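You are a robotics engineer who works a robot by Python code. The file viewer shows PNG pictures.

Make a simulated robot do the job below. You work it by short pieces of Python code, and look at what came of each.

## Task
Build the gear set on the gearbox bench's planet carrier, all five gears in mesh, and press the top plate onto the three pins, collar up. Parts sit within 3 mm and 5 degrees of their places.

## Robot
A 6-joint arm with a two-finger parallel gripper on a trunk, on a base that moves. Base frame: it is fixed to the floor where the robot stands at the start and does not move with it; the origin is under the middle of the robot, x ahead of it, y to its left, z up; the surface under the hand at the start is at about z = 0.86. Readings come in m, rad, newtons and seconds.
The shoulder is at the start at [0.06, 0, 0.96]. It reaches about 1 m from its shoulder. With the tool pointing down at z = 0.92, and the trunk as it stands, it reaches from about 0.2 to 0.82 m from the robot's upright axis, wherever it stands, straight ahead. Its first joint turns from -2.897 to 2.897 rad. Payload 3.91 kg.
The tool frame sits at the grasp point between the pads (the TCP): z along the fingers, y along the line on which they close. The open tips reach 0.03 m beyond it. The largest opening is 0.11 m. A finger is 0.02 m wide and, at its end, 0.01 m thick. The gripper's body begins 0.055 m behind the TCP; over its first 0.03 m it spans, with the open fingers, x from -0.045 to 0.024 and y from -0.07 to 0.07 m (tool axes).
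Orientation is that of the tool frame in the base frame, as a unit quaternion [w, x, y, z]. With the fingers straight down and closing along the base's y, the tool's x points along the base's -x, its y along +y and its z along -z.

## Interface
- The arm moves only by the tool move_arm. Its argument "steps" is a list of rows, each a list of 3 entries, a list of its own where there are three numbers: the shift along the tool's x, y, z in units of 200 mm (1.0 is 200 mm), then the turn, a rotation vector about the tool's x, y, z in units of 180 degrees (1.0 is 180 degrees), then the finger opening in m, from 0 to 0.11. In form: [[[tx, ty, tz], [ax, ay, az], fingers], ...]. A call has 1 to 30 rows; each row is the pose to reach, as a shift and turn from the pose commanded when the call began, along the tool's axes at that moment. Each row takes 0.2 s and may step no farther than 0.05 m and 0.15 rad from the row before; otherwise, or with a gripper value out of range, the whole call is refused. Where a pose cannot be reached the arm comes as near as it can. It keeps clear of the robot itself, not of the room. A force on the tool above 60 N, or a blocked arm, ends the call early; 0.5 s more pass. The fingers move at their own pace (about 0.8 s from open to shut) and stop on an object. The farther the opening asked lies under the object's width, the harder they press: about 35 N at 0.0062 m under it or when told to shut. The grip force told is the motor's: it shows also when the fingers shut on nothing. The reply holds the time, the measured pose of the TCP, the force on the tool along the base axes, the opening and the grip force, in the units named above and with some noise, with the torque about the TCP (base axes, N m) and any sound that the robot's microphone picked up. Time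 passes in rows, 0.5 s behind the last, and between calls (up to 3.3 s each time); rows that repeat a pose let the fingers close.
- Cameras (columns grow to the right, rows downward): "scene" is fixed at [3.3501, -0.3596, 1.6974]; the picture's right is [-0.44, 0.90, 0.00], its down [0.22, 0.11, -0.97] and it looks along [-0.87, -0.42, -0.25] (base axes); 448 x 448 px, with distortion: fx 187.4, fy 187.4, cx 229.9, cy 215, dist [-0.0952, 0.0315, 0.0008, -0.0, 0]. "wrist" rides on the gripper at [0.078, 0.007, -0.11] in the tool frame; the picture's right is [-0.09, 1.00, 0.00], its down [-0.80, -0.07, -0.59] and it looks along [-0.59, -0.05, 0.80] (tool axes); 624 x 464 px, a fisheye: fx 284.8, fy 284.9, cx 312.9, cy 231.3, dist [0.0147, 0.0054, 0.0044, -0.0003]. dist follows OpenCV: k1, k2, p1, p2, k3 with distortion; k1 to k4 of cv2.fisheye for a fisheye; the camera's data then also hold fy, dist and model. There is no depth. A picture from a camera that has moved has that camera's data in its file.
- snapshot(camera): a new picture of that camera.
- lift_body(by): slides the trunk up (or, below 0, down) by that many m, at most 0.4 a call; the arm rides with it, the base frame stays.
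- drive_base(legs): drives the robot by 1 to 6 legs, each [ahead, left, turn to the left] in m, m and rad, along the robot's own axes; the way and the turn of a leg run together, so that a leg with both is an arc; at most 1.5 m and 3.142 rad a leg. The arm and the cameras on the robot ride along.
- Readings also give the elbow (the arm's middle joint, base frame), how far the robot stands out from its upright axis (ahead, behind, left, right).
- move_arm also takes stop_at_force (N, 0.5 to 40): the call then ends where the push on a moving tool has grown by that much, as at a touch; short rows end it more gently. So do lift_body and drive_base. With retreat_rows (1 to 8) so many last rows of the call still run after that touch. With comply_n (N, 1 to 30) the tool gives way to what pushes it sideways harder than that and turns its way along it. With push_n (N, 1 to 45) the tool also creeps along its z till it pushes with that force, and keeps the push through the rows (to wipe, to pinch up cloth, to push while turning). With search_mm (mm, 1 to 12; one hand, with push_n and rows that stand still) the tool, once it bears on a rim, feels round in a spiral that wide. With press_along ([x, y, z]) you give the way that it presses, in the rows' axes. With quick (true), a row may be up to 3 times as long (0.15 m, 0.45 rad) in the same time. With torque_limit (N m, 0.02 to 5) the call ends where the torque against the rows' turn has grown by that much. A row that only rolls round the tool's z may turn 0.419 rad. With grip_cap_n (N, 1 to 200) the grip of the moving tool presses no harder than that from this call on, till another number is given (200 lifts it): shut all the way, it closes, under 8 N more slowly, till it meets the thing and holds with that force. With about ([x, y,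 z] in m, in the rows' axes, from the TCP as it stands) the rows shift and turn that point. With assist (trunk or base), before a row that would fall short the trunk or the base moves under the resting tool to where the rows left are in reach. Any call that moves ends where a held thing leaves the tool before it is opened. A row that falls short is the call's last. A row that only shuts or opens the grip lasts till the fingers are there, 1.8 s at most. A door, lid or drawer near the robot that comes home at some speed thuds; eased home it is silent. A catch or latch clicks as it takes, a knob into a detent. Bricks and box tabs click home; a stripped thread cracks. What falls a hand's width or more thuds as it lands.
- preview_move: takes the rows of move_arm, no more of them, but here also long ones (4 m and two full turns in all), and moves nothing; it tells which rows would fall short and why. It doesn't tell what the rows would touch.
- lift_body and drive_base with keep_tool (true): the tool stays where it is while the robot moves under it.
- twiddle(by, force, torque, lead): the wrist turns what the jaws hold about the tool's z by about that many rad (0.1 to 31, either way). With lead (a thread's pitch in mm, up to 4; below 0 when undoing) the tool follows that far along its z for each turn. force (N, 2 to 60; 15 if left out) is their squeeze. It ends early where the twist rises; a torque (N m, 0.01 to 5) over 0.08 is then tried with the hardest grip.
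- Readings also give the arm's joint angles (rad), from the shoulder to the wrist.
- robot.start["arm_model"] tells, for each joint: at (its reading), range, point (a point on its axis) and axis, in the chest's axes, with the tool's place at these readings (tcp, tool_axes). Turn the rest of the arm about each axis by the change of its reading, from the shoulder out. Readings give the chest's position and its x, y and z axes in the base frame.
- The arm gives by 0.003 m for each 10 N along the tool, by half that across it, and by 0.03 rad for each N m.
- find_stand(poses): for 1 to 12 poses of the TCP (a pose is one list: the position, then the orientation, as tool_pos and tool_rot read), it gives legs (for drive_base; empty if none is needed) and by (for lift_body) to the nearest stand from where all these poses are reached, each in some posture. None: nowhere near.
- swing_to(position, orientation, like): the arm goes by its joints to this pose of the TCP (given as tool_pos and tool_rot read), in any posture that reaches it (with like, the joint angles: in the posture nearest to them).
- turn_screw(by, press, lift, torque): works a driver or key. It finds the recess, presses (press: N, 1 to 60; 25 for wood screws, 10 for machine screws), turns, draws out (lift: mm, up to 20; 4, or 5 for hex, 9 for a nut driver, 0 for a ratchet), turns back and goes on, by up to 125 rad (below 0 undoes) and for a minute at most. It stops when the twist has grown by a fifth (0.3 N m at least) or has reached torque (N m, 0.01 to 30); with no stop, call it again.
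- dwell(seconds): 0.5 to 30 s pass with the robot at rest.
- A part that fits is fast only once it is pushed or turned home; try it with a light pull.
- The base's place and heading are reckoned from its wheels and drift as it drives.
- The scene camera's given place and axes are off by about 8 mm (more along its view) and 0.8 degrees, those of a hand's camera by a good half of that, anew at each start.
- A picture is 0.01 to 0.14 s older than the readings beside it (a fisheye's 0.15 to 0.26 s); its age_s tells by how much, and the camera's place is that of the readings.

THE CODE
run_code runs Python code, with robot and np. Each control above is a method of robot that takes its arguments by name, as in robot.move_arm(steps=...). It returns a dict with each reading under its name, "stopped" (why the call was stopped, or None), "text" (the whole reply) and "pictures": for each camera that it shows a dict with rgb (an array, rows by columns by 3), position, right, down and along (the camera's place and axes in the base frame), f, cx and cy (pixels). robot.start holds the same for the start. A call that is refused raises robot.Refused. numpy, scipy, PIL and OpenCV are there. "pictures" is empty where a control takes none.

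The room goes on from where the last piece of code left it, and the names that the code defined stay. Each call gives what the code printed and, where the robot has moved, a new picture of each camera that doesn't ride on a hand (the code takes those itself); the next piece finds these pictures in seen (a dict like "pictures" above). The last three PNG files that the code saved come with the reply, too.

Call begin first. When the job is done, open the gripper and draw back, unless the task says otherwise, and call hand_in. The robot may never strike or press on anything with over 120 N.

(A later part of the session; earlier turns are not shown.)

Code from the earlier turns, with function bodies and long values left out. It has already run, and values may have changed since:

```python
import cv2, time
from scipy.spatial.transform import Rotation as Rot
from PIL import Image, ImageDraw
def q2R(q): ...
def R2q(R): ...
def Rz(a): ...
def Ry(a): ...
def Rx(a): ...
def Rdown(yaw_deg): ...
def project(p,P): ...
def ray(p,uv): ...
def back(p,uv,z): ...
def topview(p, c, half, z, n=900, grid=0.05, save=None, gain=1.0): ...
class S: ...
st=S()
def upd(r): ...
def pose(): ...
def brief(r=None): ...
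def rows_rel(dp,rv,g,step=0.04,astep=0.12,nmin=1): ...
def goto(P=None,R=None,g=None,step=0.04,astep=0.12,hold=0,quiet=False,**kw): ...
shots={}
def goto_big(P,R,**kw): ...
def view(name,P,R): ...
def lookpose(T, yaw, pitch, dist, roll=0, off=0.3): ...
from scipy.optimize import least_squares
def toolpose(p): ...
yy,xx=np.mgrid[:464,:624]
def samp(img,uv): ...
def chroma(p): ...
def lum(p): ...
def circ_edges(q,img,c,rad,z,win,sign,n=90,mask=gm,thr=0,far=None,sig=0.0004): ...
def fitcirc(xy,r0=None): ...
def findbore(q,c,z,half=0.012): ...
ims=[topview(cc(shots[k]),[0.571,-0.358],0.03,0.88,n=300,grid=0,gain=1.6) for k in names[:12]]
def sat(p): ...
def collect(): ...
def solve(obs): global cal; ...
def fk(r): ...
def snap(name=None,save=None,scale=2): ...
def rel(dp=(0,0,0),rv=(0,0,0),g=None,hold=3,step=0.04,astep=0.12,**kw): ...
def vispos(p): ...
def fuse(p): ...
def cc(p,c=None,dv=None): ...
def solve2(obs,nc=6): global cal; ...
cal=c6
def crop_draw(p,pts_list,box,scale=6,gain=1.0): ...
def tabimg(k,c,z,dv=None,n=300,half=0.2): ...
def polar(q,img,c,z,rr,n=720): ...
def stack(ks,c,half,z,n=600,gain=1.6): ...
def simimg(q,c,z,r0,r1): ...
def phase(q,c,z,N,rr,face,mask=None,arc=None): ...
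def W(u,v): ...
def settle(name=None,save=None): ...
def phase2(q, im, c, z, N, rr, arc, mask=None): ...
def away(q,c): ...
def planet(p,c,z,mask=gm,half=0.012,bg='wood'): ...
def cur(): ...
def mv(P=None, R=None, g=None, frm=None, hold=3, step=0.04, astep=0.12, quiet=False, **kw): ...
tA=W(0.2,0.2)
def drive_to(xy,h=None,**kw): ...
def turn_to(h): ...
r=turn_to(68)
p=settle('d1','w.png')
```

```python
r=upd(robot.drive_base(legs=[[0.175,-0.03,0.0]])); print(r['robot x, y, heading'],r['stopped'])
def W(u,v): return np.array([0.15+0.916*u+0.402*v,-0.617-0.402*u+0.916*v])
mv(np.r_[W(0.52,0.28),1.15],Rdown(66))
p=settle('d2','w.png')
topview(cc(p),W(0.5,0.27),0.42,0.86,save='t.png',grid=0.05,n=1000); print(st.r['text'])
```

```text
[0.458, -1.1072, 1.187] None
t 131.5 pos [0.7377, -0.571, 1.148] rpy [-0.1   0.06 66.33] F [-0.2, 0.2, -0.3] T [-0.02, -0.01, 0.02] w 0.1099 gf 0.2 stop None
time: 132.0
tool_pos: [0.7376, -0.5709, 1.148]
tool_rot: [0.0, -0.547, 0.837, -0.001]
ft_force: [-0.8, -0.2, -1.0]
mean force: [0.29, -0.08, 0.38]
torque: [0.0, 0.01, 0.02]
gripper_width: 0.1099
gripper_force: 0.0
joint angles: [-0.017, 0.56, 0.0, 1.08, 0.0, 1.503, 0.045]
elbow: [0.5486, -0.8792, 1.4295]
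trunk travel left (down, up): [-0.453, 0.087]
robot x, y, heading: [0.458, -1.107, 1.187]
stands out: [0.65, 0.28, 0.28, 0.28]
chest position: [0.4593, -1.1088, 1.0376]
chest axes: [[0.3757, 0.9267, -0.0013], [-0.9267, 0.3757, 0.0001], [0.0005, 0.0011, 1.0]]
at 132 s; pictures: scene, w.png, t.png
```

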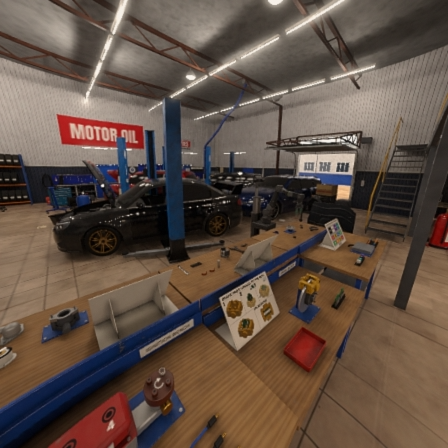

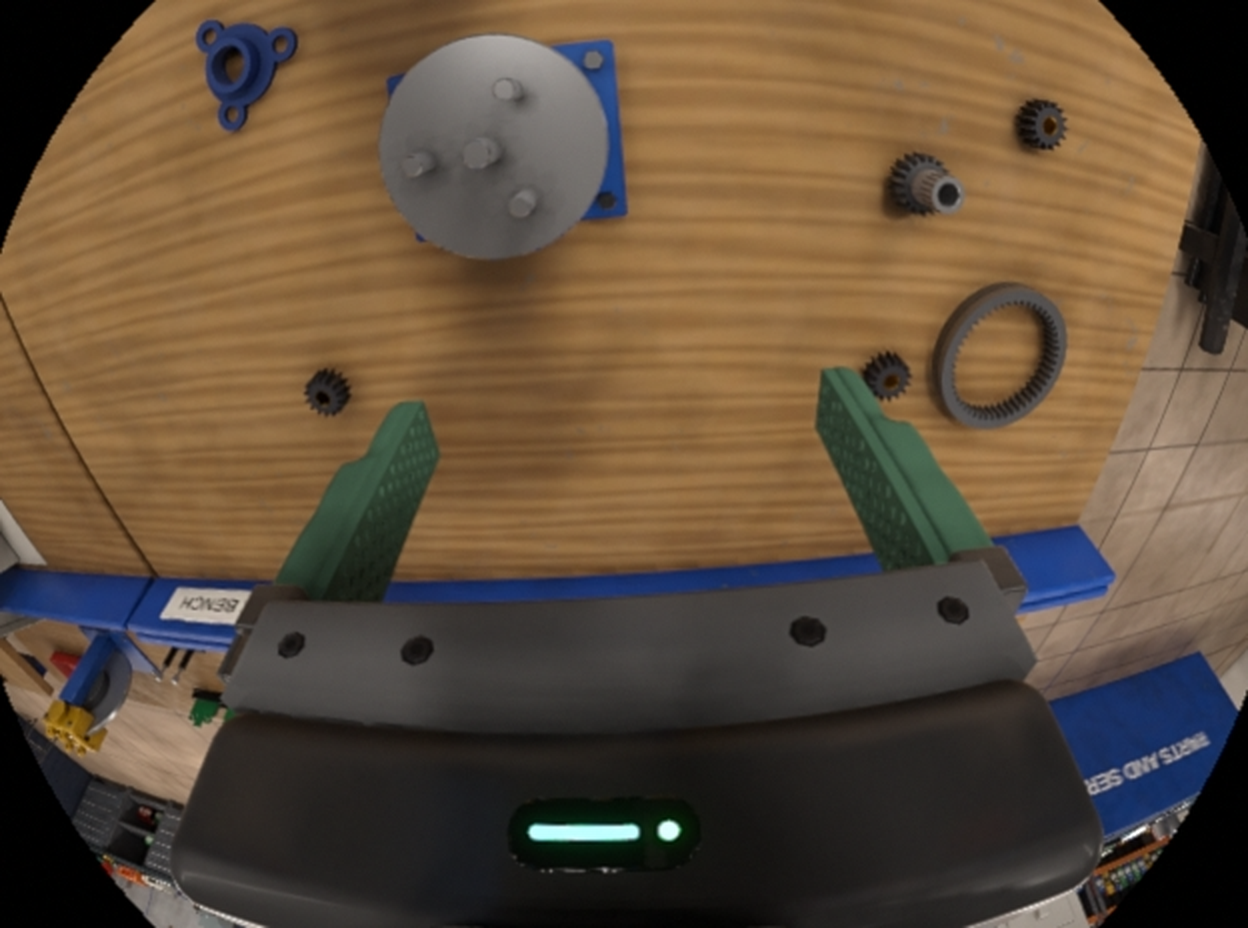

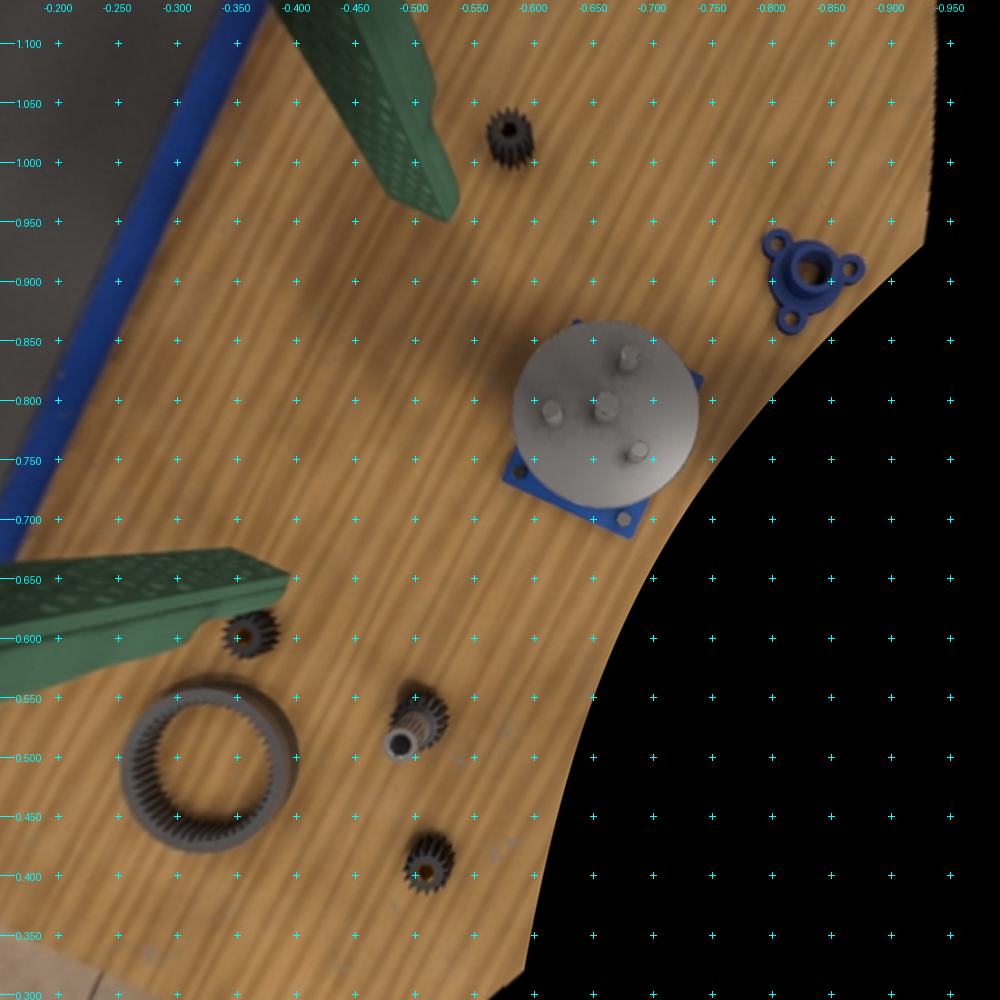

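```python
Cc=np.array([0.777,-0.660,0.93])
def view(name,P,R):
    mv(P,R); return settle(name)
for i,(y,pt,d,ro,off) in enumerate([(66,0,0.21,0,0.25),(126,0,0.21,0,0.25),(180,0,0.21,0,0.25),(66,-25,0.21,0,0.1),(66,18,0.2,0,0.3),(6,0,0.21,0,0.25),(-54,0,0.21,0,0.25)]):
    P,R=lookpose(Cc,y,pt,d,ro,off); print(P); assert P[2]>1.0
    view('m%d'%i,P,R)
ims=[shots['m%d'%i]['rgb'][40:300,180:440] for i in range(6)]
Image.fromarray(np.vstack([np.hstack(ims[:3]),np.hstack(ims[3:])])).resize((1560,1040),Image.BICUBIC).save('t.png')
```

```text
[ 0.783  -0.6637  1.0146]
t 133.6 pos [0.7805, -0.6669, 1.0144] rpy [ 0.16  0.03 65.76] F [-1.0, 0.0, 0.4] T [0.03, 0.02, 0.01] w 0.1099 gf 0.0 stop None
[ 0.7832 -0.6567  1.0146]
t 136.6 pos [0.7845, -0.6529, 1.0163] rpy [ -0.2  -0.1 126.1] F [-0.2, 0.6, -0.1] T [0.0, 0.0, 0.02] w 0.1099 gf 0.1 stop None
[ 0.778  -0.653   1.0146]
t 139.4 pos [0.7788, -0.6537, 1.0135] rpy [   0.23   -0.11 -179.89] F [0.4, 0.3, 0.2] T [0.01, -0.02, 0.0] w 0.1099 gf 0.0 stop None
[ 0.7605 -0.7142  0.9817]
Traceback (most recent call last):
  File "code26", line 6, in <module>
    P,R=lookpose(Cc,y,pt,d,ro,off); print(P); assert P[2]>1.0
                                                     ^^^^^^^^
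AssertionError
at 140 s; pictures: scene
```

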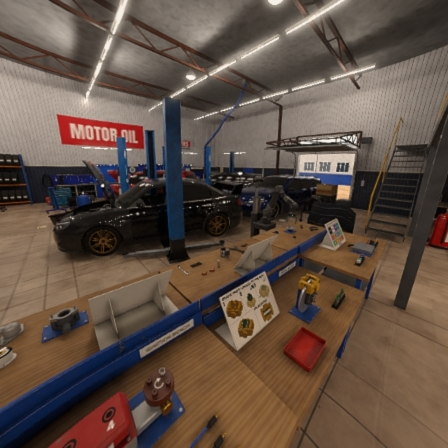

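```python
for i,(y,pt,d,ro,off) in [(3,(66,-25,0.235,0,0.15)),(4,(66,18,0.205,0,0.3)),(5,(6,0,0.21,0,0.25)),(6,(-54,0,0.21,0,0.25))]:
    P,R=lookpose(Cc,y,pt,d,ro,off); P[2]=max(P[2],1.005)
    view('m%d'%i,P,R)
ims=[shots['m%d'%i]['rgb'][40:300,180:440] for i in range(6)]
Image.fromarray(np.vstack([np.hstack(ims[:3]),np.hstack(ims[3:])])).resize((1560,1040),Image.BICUBIC).save('t.png')
```

```text
t 144.4 pos [0.7557, -0.7279, 1.008] rpy [  0.1  -25.28  66.05] F [-0.7, 0.9, 0.2] T [0.02, 0.01, 0.0] w 0.1099 gf 0.1 stop None
t 147.0 pos [0.7984, -0.6273, 1.0043] rpy [-0.05 18.12 65.86] F [-0.2, 0.5, -0.2] T [0.05, 0.0, 0.02] w 0.1099 gf 0.1 stop None
t 150.2 pos [0.7759, -0.6685, 1.0143] rpy [0.01 0.23 5.73] F [0.0, -0.6, 0.2] T [0.03, -0.02, -0.02] w 0.1099 gf 0.0 stop None
t 153.2 pos [0.7699, -0.6625, 1.0145] rpy [  0.     0.   -53.49] F [0.1, -0.8, -0.3] T [0.01, -0.03, -0.01] w 0.1099 gf 0.2 stop None
at 154 s; pictures: scene, t.png
```

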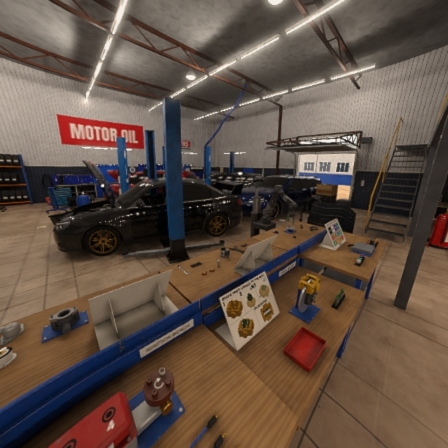

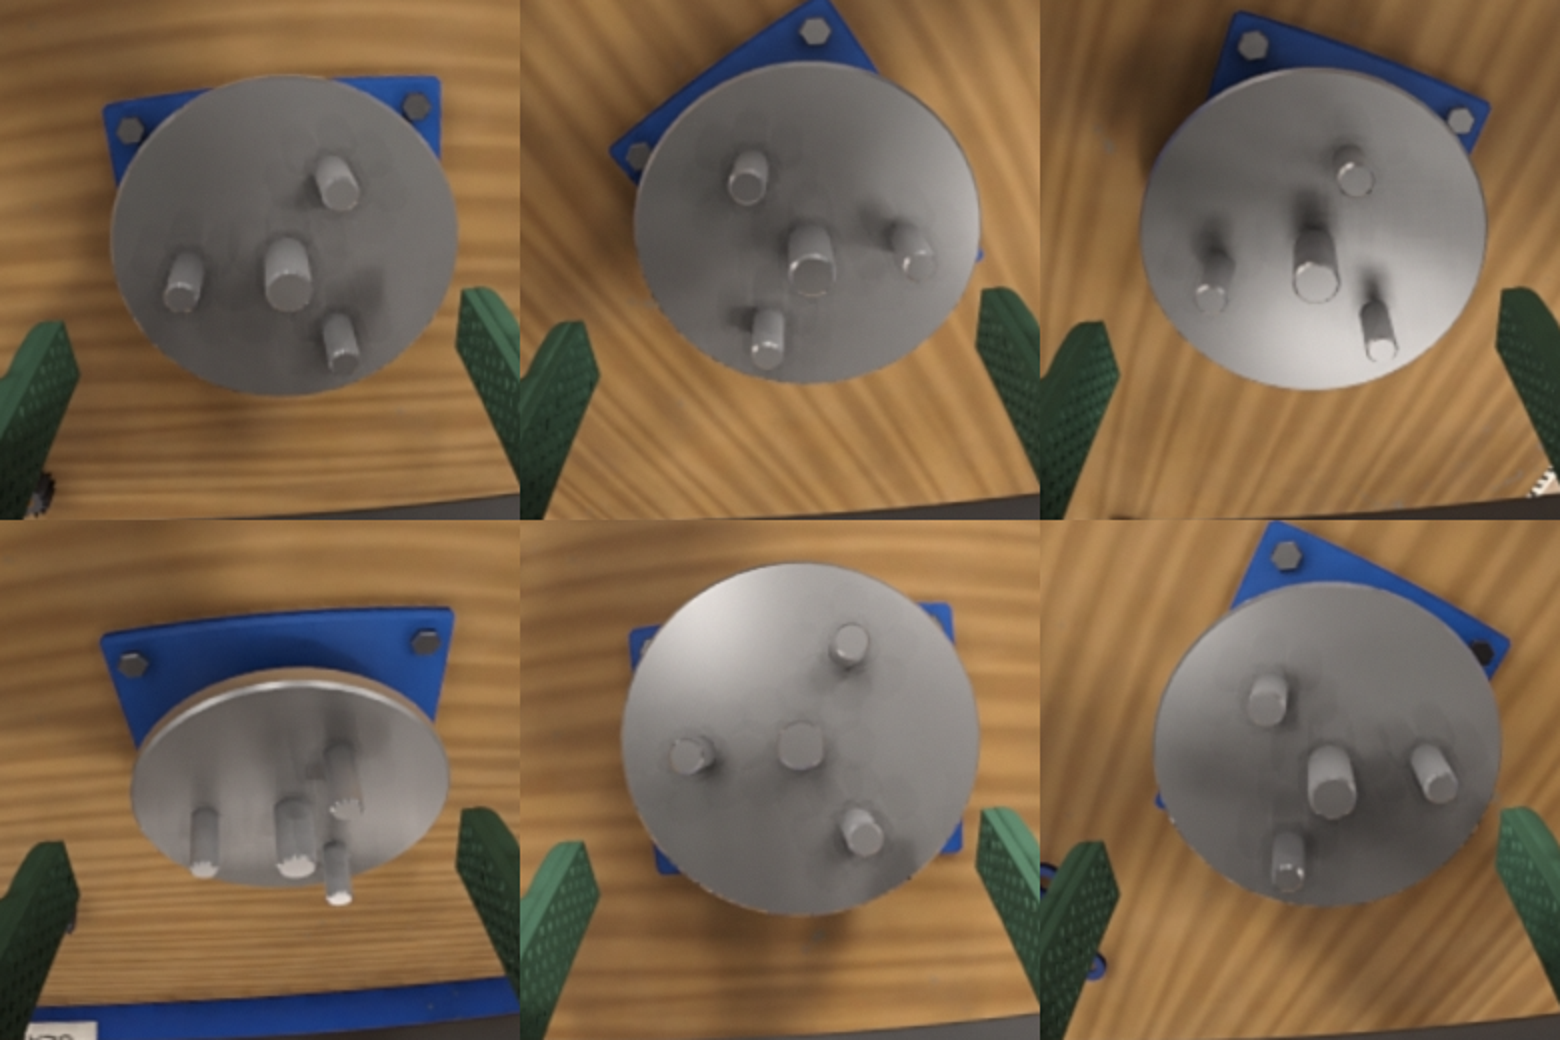

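```python
mn=['m%d'%i for i in range(7)]
picks={0:[(290,288),(341,191),(181,295),(343,358)],1:[(812,274),(747,186),(767,349),(917,263)],2:[(1316,281),(1355,179),(1211,296),(1382,348)],3:[(296,866),(345,806),(204,869),(338,898)],4:[(800,746),(850,644),(687,757),(863,835)],5:[(1332,795),(1268,706),(1440,785),(1288,876)]}
pk={}
for i,l in picks.items():
    a=np.array(l,float)-[520*(i%3),520*(i//3)]; pk['m%d'%i]=(a+0.5)/2-0.5+[180,40]
def tri(ks,uvs):
    A=np.zeros((3,3));b=np.zeros(3)
    for k,uv in zip(ks,uvs):
        q=cc(shots[k]); d=ray(q,np.array(uv)); M=np.eye(3)-np.outer(d,d); A+=M; b+=M@q['position']
    return np.linalg.solve(A,b)
top=tri(list(pk),[pk[k][0] for k in pk]); print(top)
for k in pk:
    xy=back(cc(shots[k]),pk[k][1:],top[2])[:,:2]-back(cc(shots[k]),pk[k][0],top[2])[:2]
    print(k,np.round(np.degrees(np.arctan2(xy[:,1],xy[:,0])),1),np.hypot(*xy.T))
def colorfulness(p):
    a=p['rgb'].astype(float); return np.abs(a[...,0]-a[...,2]-6)
for z in (0.905,0.91,0.915,0.92):
    out=[]
    for k in mn:
        q=cc(shots[k]); uv=circ_edges(q,colorfulness(q),top[:2],0.068,z,0.008,1,n=120,far=1); fc,m=fitcirc(back(q,uv,z)[:,:2]); out.append(np.r_[fc,m])
    print(z); print(np.array(out))
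```

```text
[ 0.776  -0.6578  0.9488]
m0 [-143.6  -26.1   95.7] [0.037  0.0365 0.0343]
m1 [ -25.1   93.2 -141.7] [0.0368 0.0334 0.0353]
m2 [ -23.7   92.8 -143.4] [0.0367 0.0356 0.0355]
m3 [-140.6  -29.6   97.2] [0.0401 0.036  0.0338]
m4 [-144.7  -24.4   96.5] [0.0357 0.0357 0.0348]
m5 [-146.1   97.1  -24.8] [0.0365 0.0361 0.0351]
0.905
[[ 0.777  -0.6529  0.0714  0.0005]
 [ 0.7726 -0.654   0.0712  0.0004]
 [ 0.7711 -0.6581  0.0713  0.0003]
 [ 0.7768 -0.6585  0.0701  0.0041]
 [ 0.7767 -0.6573  0.0713  0.0002]
 [ 0.7809 -0.6577  0.0713  0.0003]
 [ 0.7785 -0.6616  0.0715  0.0003]]
0.91
[[ 0.7766 -0.6537  0.0701  0.0001]
 [ 0.7732 -0.6549  0.0699  0.0002]
 [ 0.7722 -0.6582  0.0698  0.0001]
 [ 0.778  -0.653   0.0707  0.0014]
 [ 0.7766 -0.6575  0.0697  0.0002]
 [ 0.7795 -0.6579  0.0698  0.0001]
 [ 0.7776 -0.6604  0.0699  0.0001]]
0.915
[[ 0.7757 -0.6557  0.0684  0.0002]
 [ 0.7744 -0.6565  0.0682  0.0001]
 [ 0.7743 -0.6583  0.0681  0.0001]
 [ 0.7779 -0.6529  0.069   0.0002]
 [ 0.7766 -0.6576  0.0681  0.0001]
 [ 0.7775 -0.6582  0.0682  0.0001]
 [ 0.7765 -0.6588  0.0682  0.0001]]
0.92
[[ 0.7749 -0.6576  0.0668  0.0001]
 [ 0.7757 -0.6581  0.0666  0.0001]
 [ 0.7764 -0.6583  0.0664  0.0001]
 [ 0.7753 -0.6588  0.0668  0.0003]
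 [ 0.7765 -0.6578  0.0665  0.0001]
 [ 0.7755 -0.6585  0.0665  0.0001]
 [ 0.7753 -0.6572  0.0666  0.0001]]
at 154 s; pictures: none, as the robot has not moved
```

```python
dobs={}
for k in mn:
    q=cc(shots[k]); dobs[k]=circ_edges(q,colorfulness(q),[0.7757,-0.658],0.0666,0.9195,0.004,1,n=120,far=1)
def fcar(x):
    cx,cy,zd,rd,phi,rp,zp,zc=x[:8]; res=[]
    for i,k in enumerate(mn):
        dv=x[8+6*i:14+6*i]; q=cc(shots[k],cal,dv)
        xy=back(q,dobs[k],zd)[:,:2]; res.append((np.hypot(xy[:,0]-cx,xy[:,1]-cy)-rd)/0.0004)
        if k in pk:
            pins=np.array([[cx+rp*np.cos(phi+j*2*np.pi/3),cy+rp*np.sin(phi+j*2*np.pi/3),zp] for j in range(3)])
            u=project(q,pins); e=pk[k][1:,None]-u[None]; j=np.linalg.norm(e,axis=-1).argmin(1)
            res.append(e[np.arange(3),j].ravel()/0.7); res.append((project(q,np.array([cx,cy,zc]))-pk[k][0])/0.7)
        res.append(dv[:3]/0.0005); res.append(dv[3:]/0.0012)
    return np.concatenate(res)
s=least_squares(fcar,np.r_[0.7757,-0.658,0.9195,0.0666,np.radians(-24.5),0.036,0.948,0.9488,np.zeros(42)],x_scale=0.001,loss='soft_l1')
car=s.x[:8].copy(); print(car,np.degrees(car[4]),np.sqrt(np.diag(np.linalg.inv(s.jac.T@s.jac)))[:8])
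for i,k in enumerate(mn): shots[k]['dv']=s.x[8+6*i:14+6*i]
def circ3(c,r,z,n=40):
    a=np.arange(n)*2*np.pi/n; return np.c_[c[0]+r*np.cos(a),c[1]+r*np.sin(a),np.full(n,z)]
def pinxy(j,car_=None):
    c=car if car_ is None else car_; return np.array([c[0]+c[5]*np.cos(c[4]+j*2*np.pi/3),c[1]+c[5]*np.sin(c[4]+j*2*np.pi/3)])
def overlay_car(q):
    L=[(project(q,circ3(car,car[3],car[2],90)),'red'),(project(q,circ3(car,0.0072,car[7],16)),'red'),(project(q,circ3(car,0.0072,car[2],16)),'blue')]
    for j in range(3): L+=[(project(q,circ3(pinxy(j),0.0056,car[6],14)),'red'),(project(q,circ3(pinxy(j),0.0056,car[2],14)),'blue')]
    return L
ims=[crop_draw(shots[k],overlay_car(cc(shots[k])),(240,90,420,240),scale=4) for k in ('m0','m2','m3','m4')]
Image.fromarray(np.vstack([np.hstack(ims[:2]),np.hstack(ims[2:])])).save('t.png')
```

```text
[ 0.7757 -0.658   0.9195  0.0667 -0.4276  0.0363  0.9462  0.9489] -24.497589010066644 [0.0003 0.0003 0.0007 0.0002 0.0043 0.0002 0.0007 0.0007]
at 154 s; pictures: t.png
```

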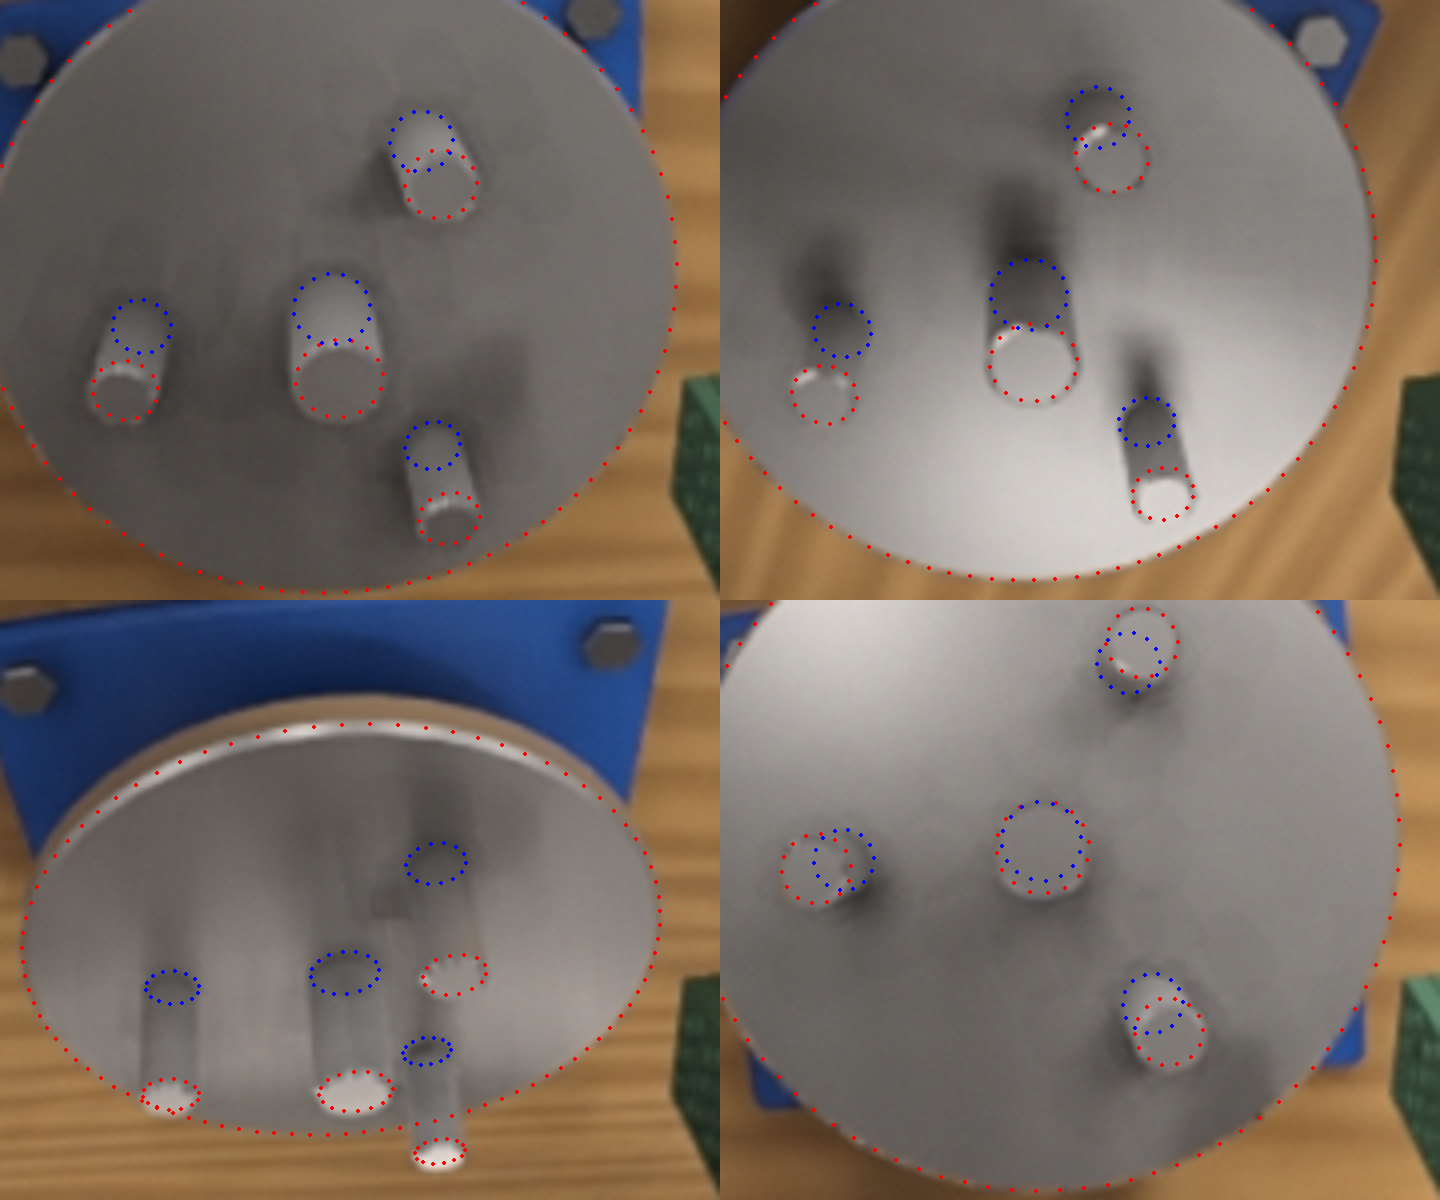

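```python
Sc=np.array([0.535,-0.507,0.89])
mv([0.70,-0.62,1.06],Rdown(20))
for i,(y,pt,d,ro,off) in enumerate([(20,0,0.22,0,0.25),(83,-25,0.25,0,0.15),(83,0,0.22,0,0.25),(140,0,0.22,0,0.25),(83,18,0.22,0,0.3)]):
    P,R=lookpose(Sc,y,pt,d,ro,off); P[2]=max(P[2],0.985)
    view('n%d'%i,P,R)
ims=[shots['n%d'%i]['rgb'][100:230,245:375] for i in range(5)]; ims.append(ims[0]*0)
im=np.vstack([np.hstack(ims[:3]),np.hstack(ims[3:])]); im=(255*(im/255.)**(1/1.4)).astype(np.uint8)
Image.fromarray(im).resize((1560,1040),Image.BICUBIC).save('t.png')
```

```text
t 156.6 pos [0.6988, -0.6181, 1.0604] rpy [-0.19 -0.43 19.81] F [0.4, 0.1, -0.1] T [0.0, 0.01, 0.01] w 0.1099 gf 0.0 stop None
t 159.3 pos [0.5335, -0.5157, 0.9895] rpy [ 0.02  0.11 19.81] F [-0.4, 0.1, -0.1] T [0.01, -0.03, -0.01] w 0.1099 gf 0.0 stop None
t 162.6 pos [0.5327, -0.5898, 0.9818] rpy [  0.14 -24.95  82.99] F [0.1, -0.3, 0.1] T [0.01, -0.02, 0.0] w 0.1099 gf 0.1 stop None
t 164.5 pos [0.5396, -0.5126, 0.9866] rpy [ 0.01 -0.16 83.03] F [-0.1, 0.6, 0.5] T [0.0, -0.02, 0.04] w 0.1099 gf 0.0 stop None
t 167.5 pos [0.5445, -0.504, 0.9847] rpy [  0.11   0.04 140.01] F [-0.6, 0.0, -0.3] T [-0.02, -0.01, 0.0] w 0.1099 gf 0.0 stop None
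t 170.5 pos [0.5447, -0.4728, 0.983] rpy [-0.09 18.17 82.76] F [0.5, 0.1, 0.1] T [0.02, -0.01, 0.02] w 0.1099 gf 0.0 stop None
at 171 s; pictures: scene, t.png
```

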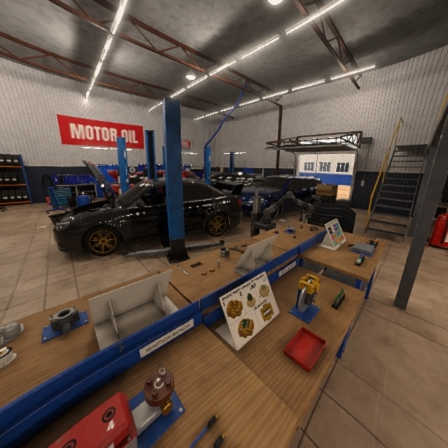

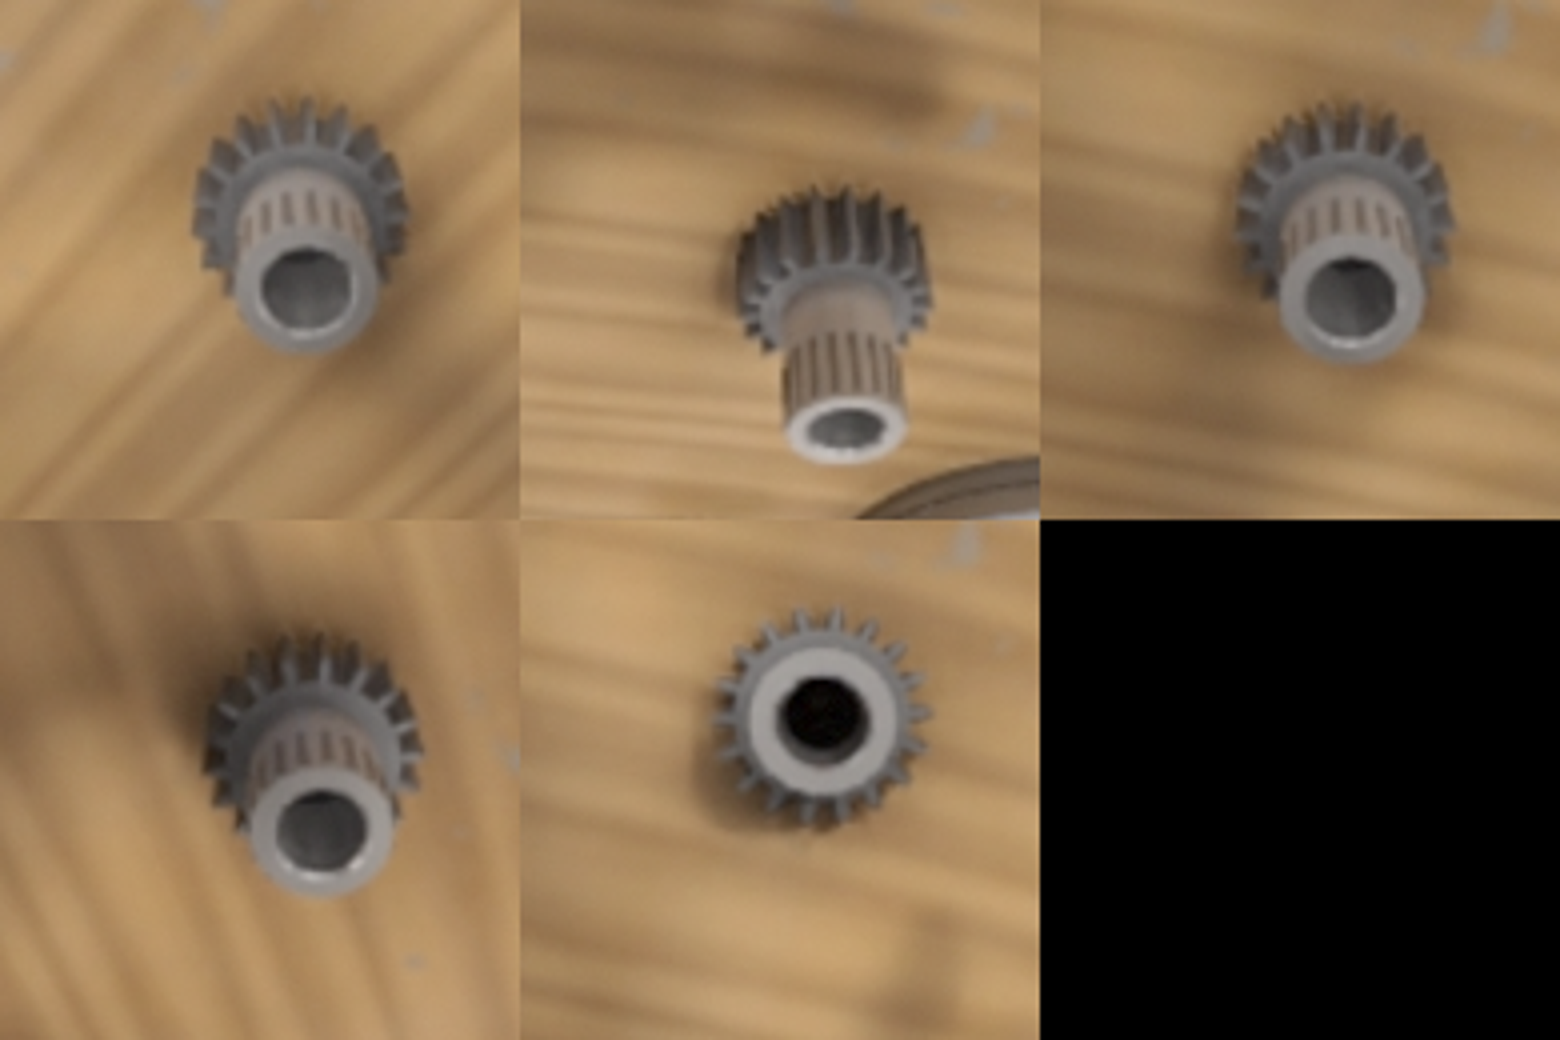

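```python
l=[(306,290),(846,428),(1351,298),(321,831),(822,720)]
uvs=[(np.array(a,float)-[520*(i%3),520*(i//3)]+0.5)/4-0.5+[245,100] for i,a in enumerate(l)]
sunT=tri(['n%d'%i for i in range(5)],uvs); print(sunT)
for i in range(5):
    q=cc(shots['n%d'%i]); uv=circ_edges(q,lum(q),sunT,0.0078,sunT[2],0.002,1,n=36); fc,m=fitcirc(back(q,uv,sunT[2])[:,:2])
    uv=circ_edges(q,sat(q),sunT,0.0122,sunT[2],0.002,1,n=36,far=1); fc2,m2=fitcirc(back(q,uv,sunT[2])[:,:2])
    print(fc,m,fc2,m2,phase2(q,lum(q),fc,0.88,18,np.arange(0.0175,0.0195,0.0004),(away(q,fc)+180,90)))
q=cc(shots['n4']); print(phase2(q,-sat(q),sunT,0.879,18,np.arange(0.0185,0.021,0.0004),(0,180)))
mv([sunT[0],sunT[1],0.965],Rdown(83),g=0.05)
p=settle('n5','w.png')
```

```text
[ 0.5334 -0.5088  0.9117]
[ 0.5334 -0.5087  0.0079] 7.435959293975326e-05 [ 0.5334 -0.5087  0.0127] 0.0001043769848775248 (10.11, 5.578)
[ 0.5342 -0.5088  0.0079] 0.0001850941648446204 [ 0.5341 -0.5082  0.0125] 9.29228061878019e-05 (8.85, 7.274)
[ 0.5329 -0.5084  0.0079] 8.349777703149002e-05 [ 0.5328 -0.5083  0.0127] 8.554397658038036e-05 (8.52, 7.41)
[ 0.5337 -0.5087  0.0079] 6.33593797776692e-05 [ 0.5338 -0.5087  0.0127] 9.245442447699138e-05 (9.18, 7.754)
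[ 0.5328 -0.5092  0.0079] 8.674032159043882e-05 [ 0.5345 -0.5075  0.0124] 0.00033715375527423354 (7.92, 4.735)
(8.96, 5.037)
t 172.7 pos [0.5353, -0.5061, 0.965] rpy [ 0.01 -0.16 82.94] F [-0.6, 0.3, -0.2] T [0.0, -0.02, 0.0] w 0.0544 gf 0.1 stop None
at 173 s; pictures: scene, w.png
```

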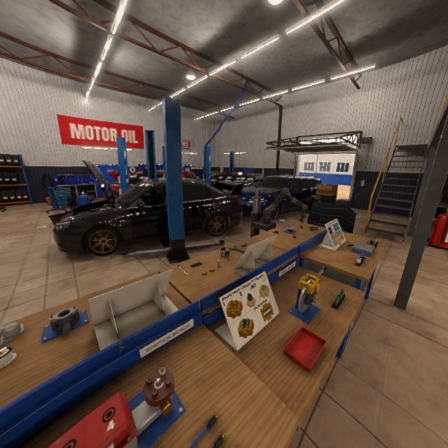

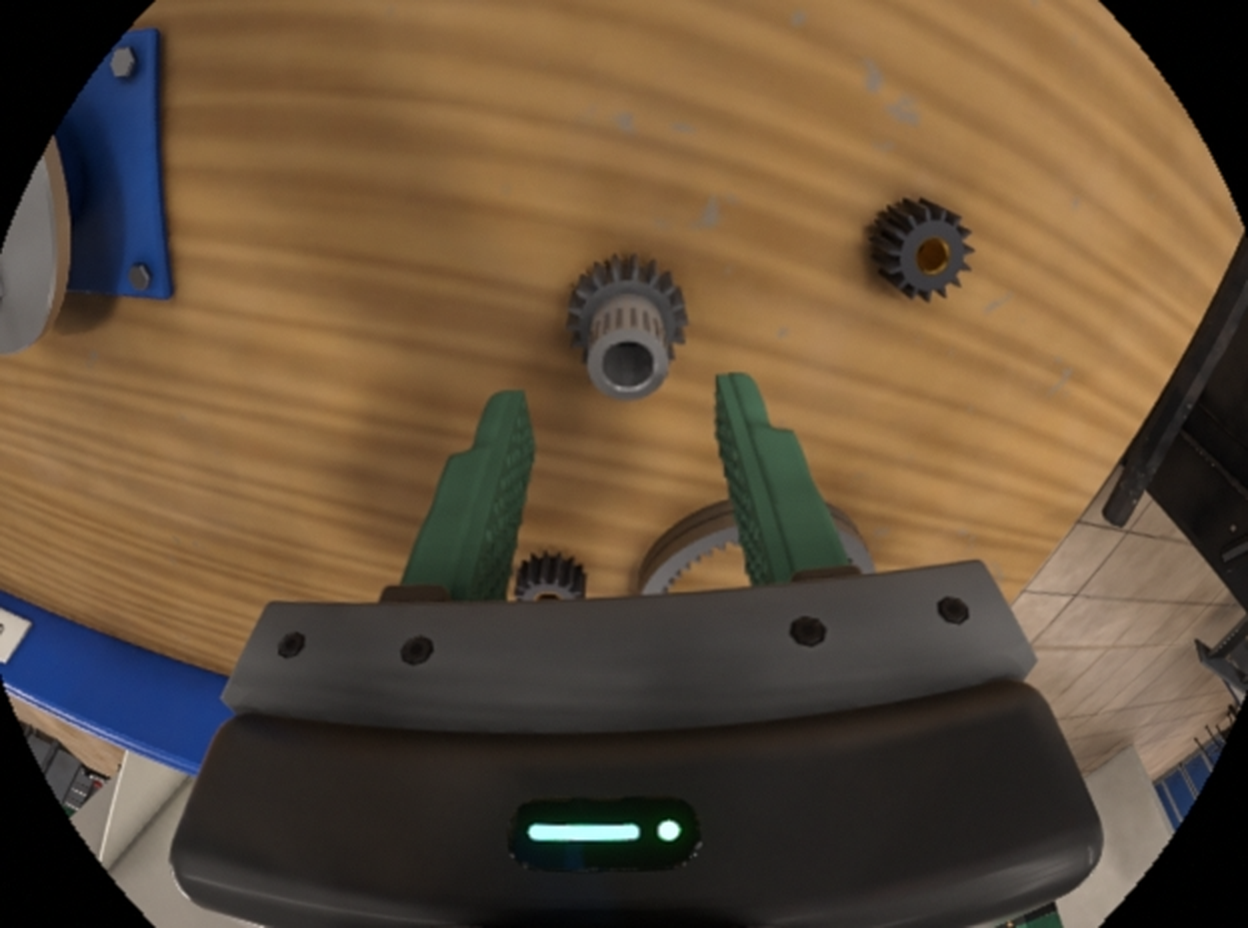

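```python
def sunpos(p,c,z):
    q=cc(p)
    for win in (0.0035,0.002,0.0015):
        uv=circ_edges(q,lum(q),c,0.0079,z,win,1,n=36,mask=None); fc,m=fitcirc(back(q,uv,z)[:,:2]); c=fc[:2]
    return fc,m
def servo(fun,z,R,tol=0.0005,n=4):
    # fun(p)-> wanted TCP xy in that picture's frame
    for i in range(n):
        p=settle(); q=cc(p); c=fun(p)
        d=np.r_[c[:2],z]-q['P']; e=Rot.from_matrix(R@q['R'].T).as_rotvec()
        print('  servo',np.round(d*1000,2),np.round(np.degrees(e),2))
        if np.hypot(d[0],d[1])<tol and abs(d[2])<0.0012 and np.linalg.norm(e)<0.006: break
        if i==n-1: break
        rel(q['R'].T@d,q['R'].T@e if np.linalg.norm(e)>0.004 else np.zeros(3))
    return p
print(sunpos(p,sunT,sunT[2]))
mv([sunT[0],sunT[1],0.919],Rdown(83),step=0.015)
p=servo(lambda p:sunpos(p,sunT,sunT[2])[0],0.919,Rdown(83))
r=rel(g=0.0,hold=5,grip_cap_n=35); brief()
p=settle('n6','w.png'); q=cc(p); fc,m=sunpos(p,sunT,sunT[2]); sun_in=q['R'].T@(np.r_[fc[:2],sunT[2]]-q['P']); print(fc,m,sun_in*1000)
```

```text
(array([ 0.5334, -0.5085,  0.0079]), np.float64(8.430750804146398e-05))
t 174.6 pos [0.5319, -0.5122, 0.921] rpy [ 0.    0.   82.94] F [-0.1, 0.8, -0.7] T [-0.01, -0.02, 0.01] w 0.0507 gf 0.0 stop None
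  servo [ 1.25  1.84 -0.91] [-0.08  0.03  0.06]
  servo [ 0.18 -0.53  0.46] [-0.07 -0.01  0.09]
  servo [-0.04 -0.88 -0.46] [-0.05 -0.02  0.07]
  servo [-0.59 -0.17  0.43] [-0.09 -0.01  0.01]
t 181.1 pos [0.5331, -0.5097, 0.9197] rpy [ 0.    0.   82.94] F [-0.6, 0.6, 2.0] T [-0.02, -0.02, -0.01] w 0.0242 gf 34.8 stop None
[ 0.534  -0.5094  0.0079] 8.483994761682503e-05 [-0.6408 -0.3599  7.2573]
at 182 s; pictures: scene, w.png
```

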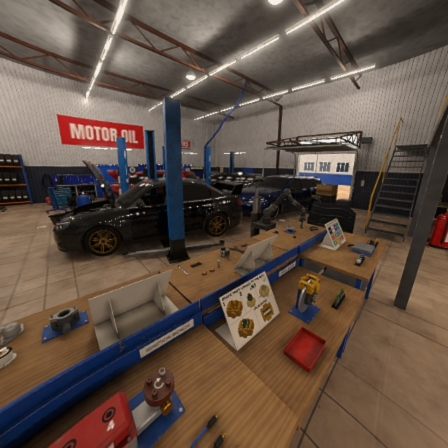

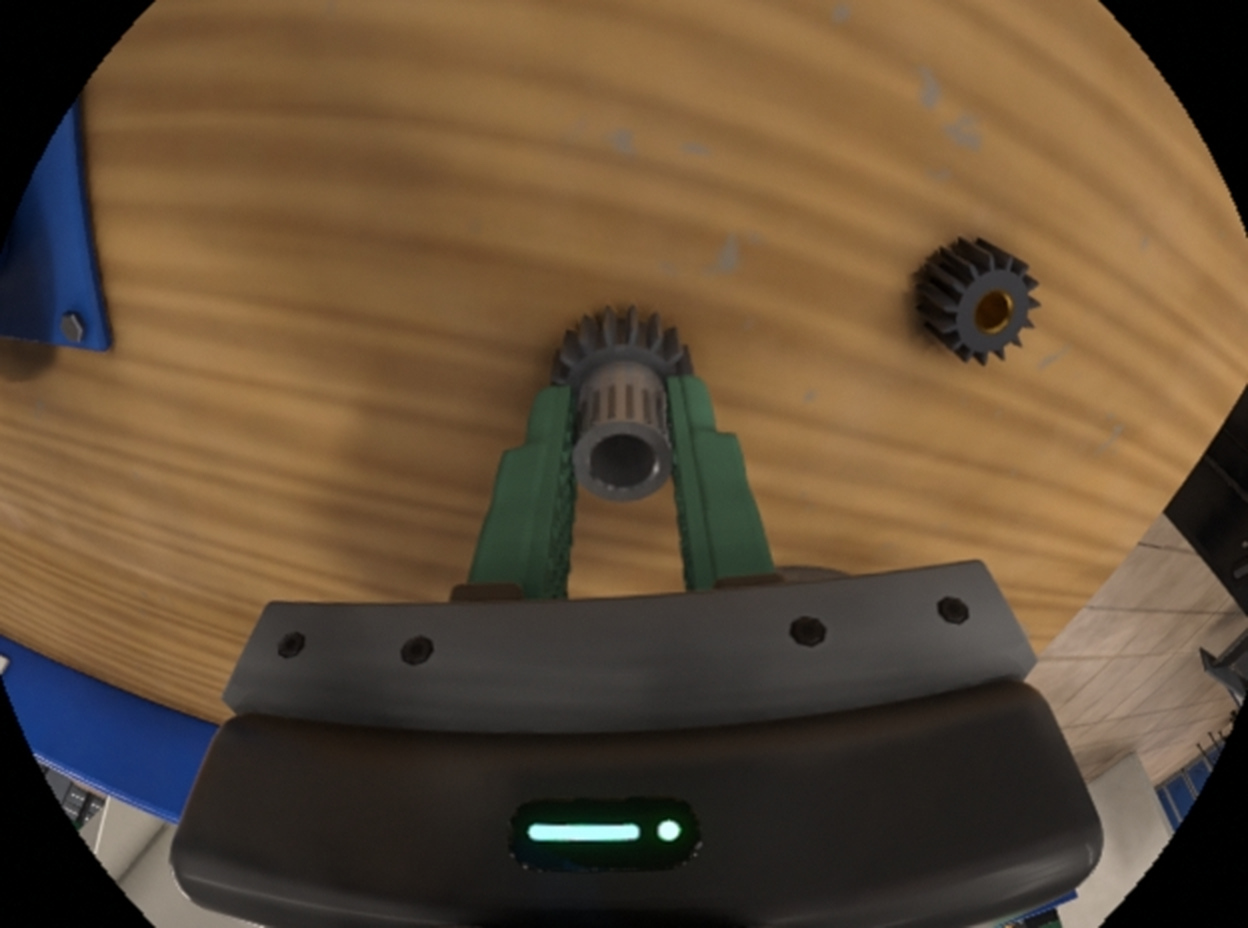

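```python
bm=np.zeros((464,624),np.uint8)
cv2.fillPoly(bm,[np.array([(0,464),(80,440),(108,335),(120,290),(300,288),(436,278),(505,270),(520,300),(556,420),(624,464)],np.int32)],1)
bm[np.hypot(xx-312.9,yy-231.3)>325]=1; bm[:3]=1; bm[:,:3]=1; bm[:,-3:]=1
def gmask(p,extra=None):
    a=cv2.GaussianBlur(p['rgb'].astype(np.float32),(0,0),0.8)
    g=((a[...,1]>a[...,0]*1.08+1)&(a[...,1]>a[...,2]*1.08+1)).astype(np.uint8)
    g=cv2.morphologyEx(g,cv2.MORPH_OPEN,np.ones((3,3))); g=cv2.dilate(g,np.ones((7,7)))
    m=np.maximum(g,bm)
    if extra is not None:
        q=cc(p); pts=project(q,q['P']+extra@q['R'].T)
        cv2.fillConvexPoly(m,cv2.convexHull(np.round(pts).astype(np.int32)),1)
    return m
def locate(p,extra=None,draw=None,circ=None,verbose=True):
    # refine the picture's hand pose against the carrier disc's rim
    p['dv']=np.zeros(6); m=gmask(p,extra); im=colorfulness(p)
    c,rad,z=circ if circ else (car[:2],car[3],car[2])
    for win in (0.004,0.002):
        q=cc(p); uv=circ_edges(q,im,c,rad,z,win,1,n=180,mask=m,far=1,thr=0.5)
        def f(dv):
            q=cc(p,cal,dv); xy=back(q,uv,z)[:,:2]; e=(np.hypot(xy[:,0]-c[0],xy[:,1]-c[1])-rad)/0.0003
            return np.r_[np.sign(e)*np.sqrt(np.log1p(e*e)),dv[:3]/0.0007,dv[3:]/0.0012]
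        s=least_squares(f,p['dv'],x_scale=0.001); p['dv']=s.x
    if verbose: print('  locate n',len(uv),'dv',np.round(s.x*1000,2),'med',round(np.median(abs(s.fun[:-6]))*0.3,2))
    p['edges']=uv
    return cc(p)
def servo_car(pt_in,target,R,extra,tol=0.0004,n=5,ztol=0.0012,circ=None):
    # bring the tool-frame point pt_in to target (3d)
    for i in range(n):
        p=settle(); q=locate(p,extra,circ=circ)
        d=np.array(target)-R@pt_in-q['P']; e=Rot.from_matrix(R@q['R'].T).as_rotvec()
        d2=np.array(target)-q['R']@pt_in-q['P']
        print('  servo',np.round(d2*1000,2),np.round(np.degrees(e),2))
        if np.hypot(d2[0],d2[1])<tol and abs(d2[2])<ztol and np.linalg.norm(e)<0.007: break
        if i==n-1: break
        if np.linalg.norm(e)>0.005: rel(q['R'].T@d,q['R'].T@e)
        else: rel(q['R'].T@d2)
    return p
sunx=np.vstack([circ3([0,0],0.025,0.060),circ3([0,0],0.025,0.038),circ3([0,0],0.016,0.005)])
sun_bot=sun_in+np.array([0,0,0.0517])
rel([0,0,-0.11],step=0.025); r=upd(robot.dwell(seconds=1)); print(r['mean force'])
Rs=Rdown(66)
mv([car[0],car[1],1.03],Rs)
p=settle(); q=cc(p); P_=q['P']+q['R']@sun_in; fc,m=sunpos(p,P_,P_[2]); print('in hand',q['R'].T@(np.r_[fc[:2],P_[2]]-q['P'])*1000,fc[2])
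p=servo_car(sun_bot,[car[0],car[1],0.954],Rs,sunx); q=cc(p)
Image.fromarray(crop_draw(p,overlay_car(q)+[(p['edges'],'yellow')],(190,50,440,300),scale=4)).save('t.png')
```

```text
[0.18, -0.08, -2.09]
t 187.2 pos [0.7779, -0.6604, 1.0295] rpy [ 0.16  0.03 65.92] F [-0.2, 0.9, -1.9] T [0.0, 0.01, 0.01] w 0.0242 gf 35.2 stop None
in hand [-0.7076 -0.3567  7.2572] 0.00787183759076684
  locate n 102 dv [ 0.62  0.22 -0.9  -0.48 -0.33 -0.01] med 0.11
  servo [ -3.51   1.58 -15.45] [ 0.06 -0.18  0.12]
  locate n 101 dv [ 0.37  0.78 -0.16 -0.    0.04  0.  ] med 0.1
  servo [-0.23 -0.09 -0.82] [ 0.06 -0.19  0.08]
at 190 s; pictures: scene, t.png
```

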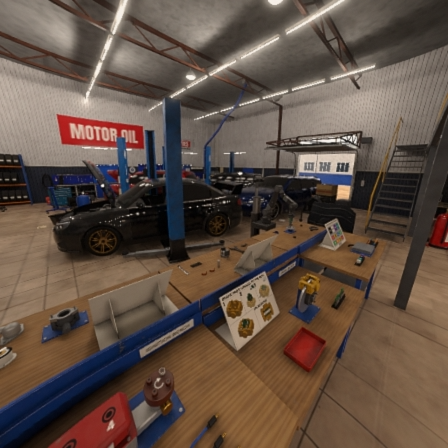

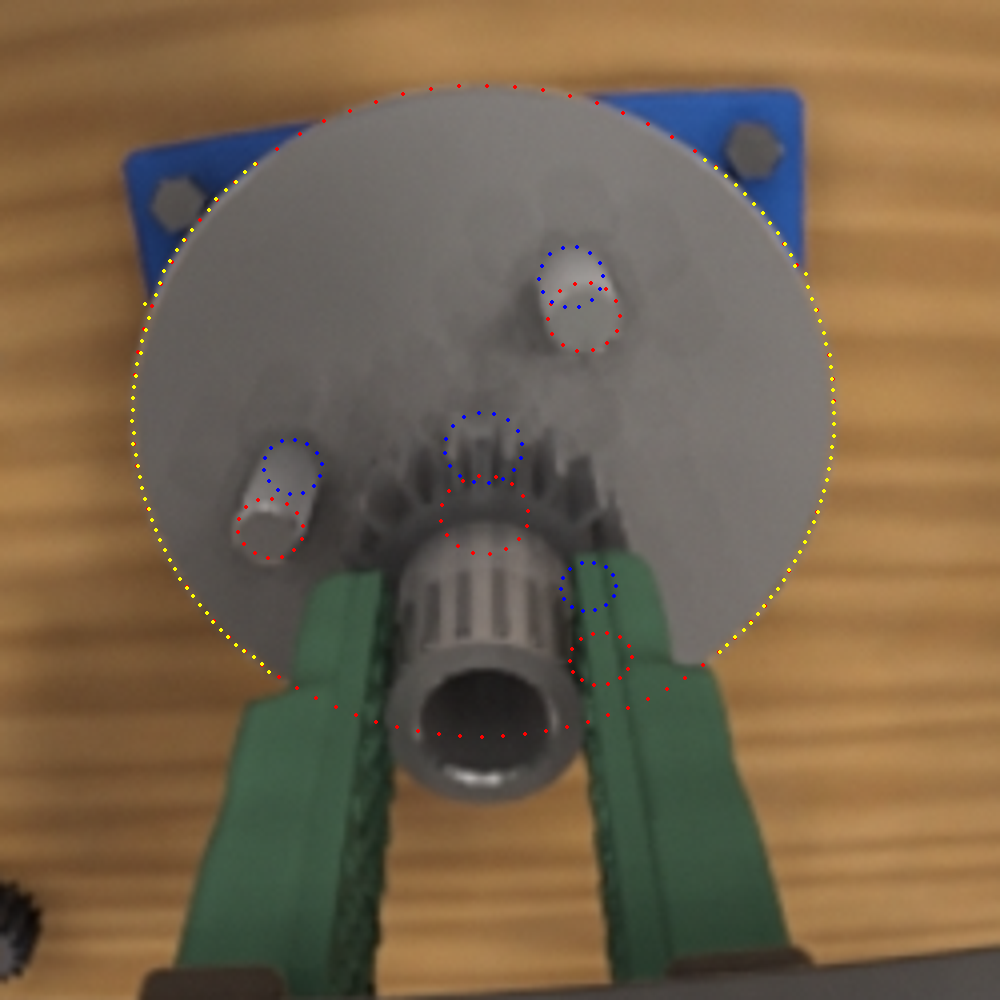

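```python
def mf(sec=0.6):
    r=upd(robot.dwell(seconds=sec)); return np.array(r['mean force'])
def where(pt_in,extra,circ=None):
    p=snap(); q=locate(p,extra,verbose=False,circ=circ); return q['P']+q['R']@pt_in,p
r=rel([0,0,0.012],step=0.002,hold=1,stop_at_force=5); brief(); print(mf())
w,p=where(sun_bot,sunx); print(w,(w[:2]-car[:2])*1000)
```

```text
t 191.0 pos [0.7751, -0.6578, 1.0076] rpy [ 0.16  0.03 65.92] F [-1.0, -0.3, -1.6] T [0.0, -0.05, 0.01] w 0.0242 gf 35.2 stop stopped in row 4: the force on the tool changed by as much as was asked; the commanded pose now lies on the row's line, as far along as the tool got
[ 0.34 -0.12 -2.39]
[ 0.7748 -0.6572  0.9501] [-0.9185  0.8238]
at 192 s; pictures: scene
```

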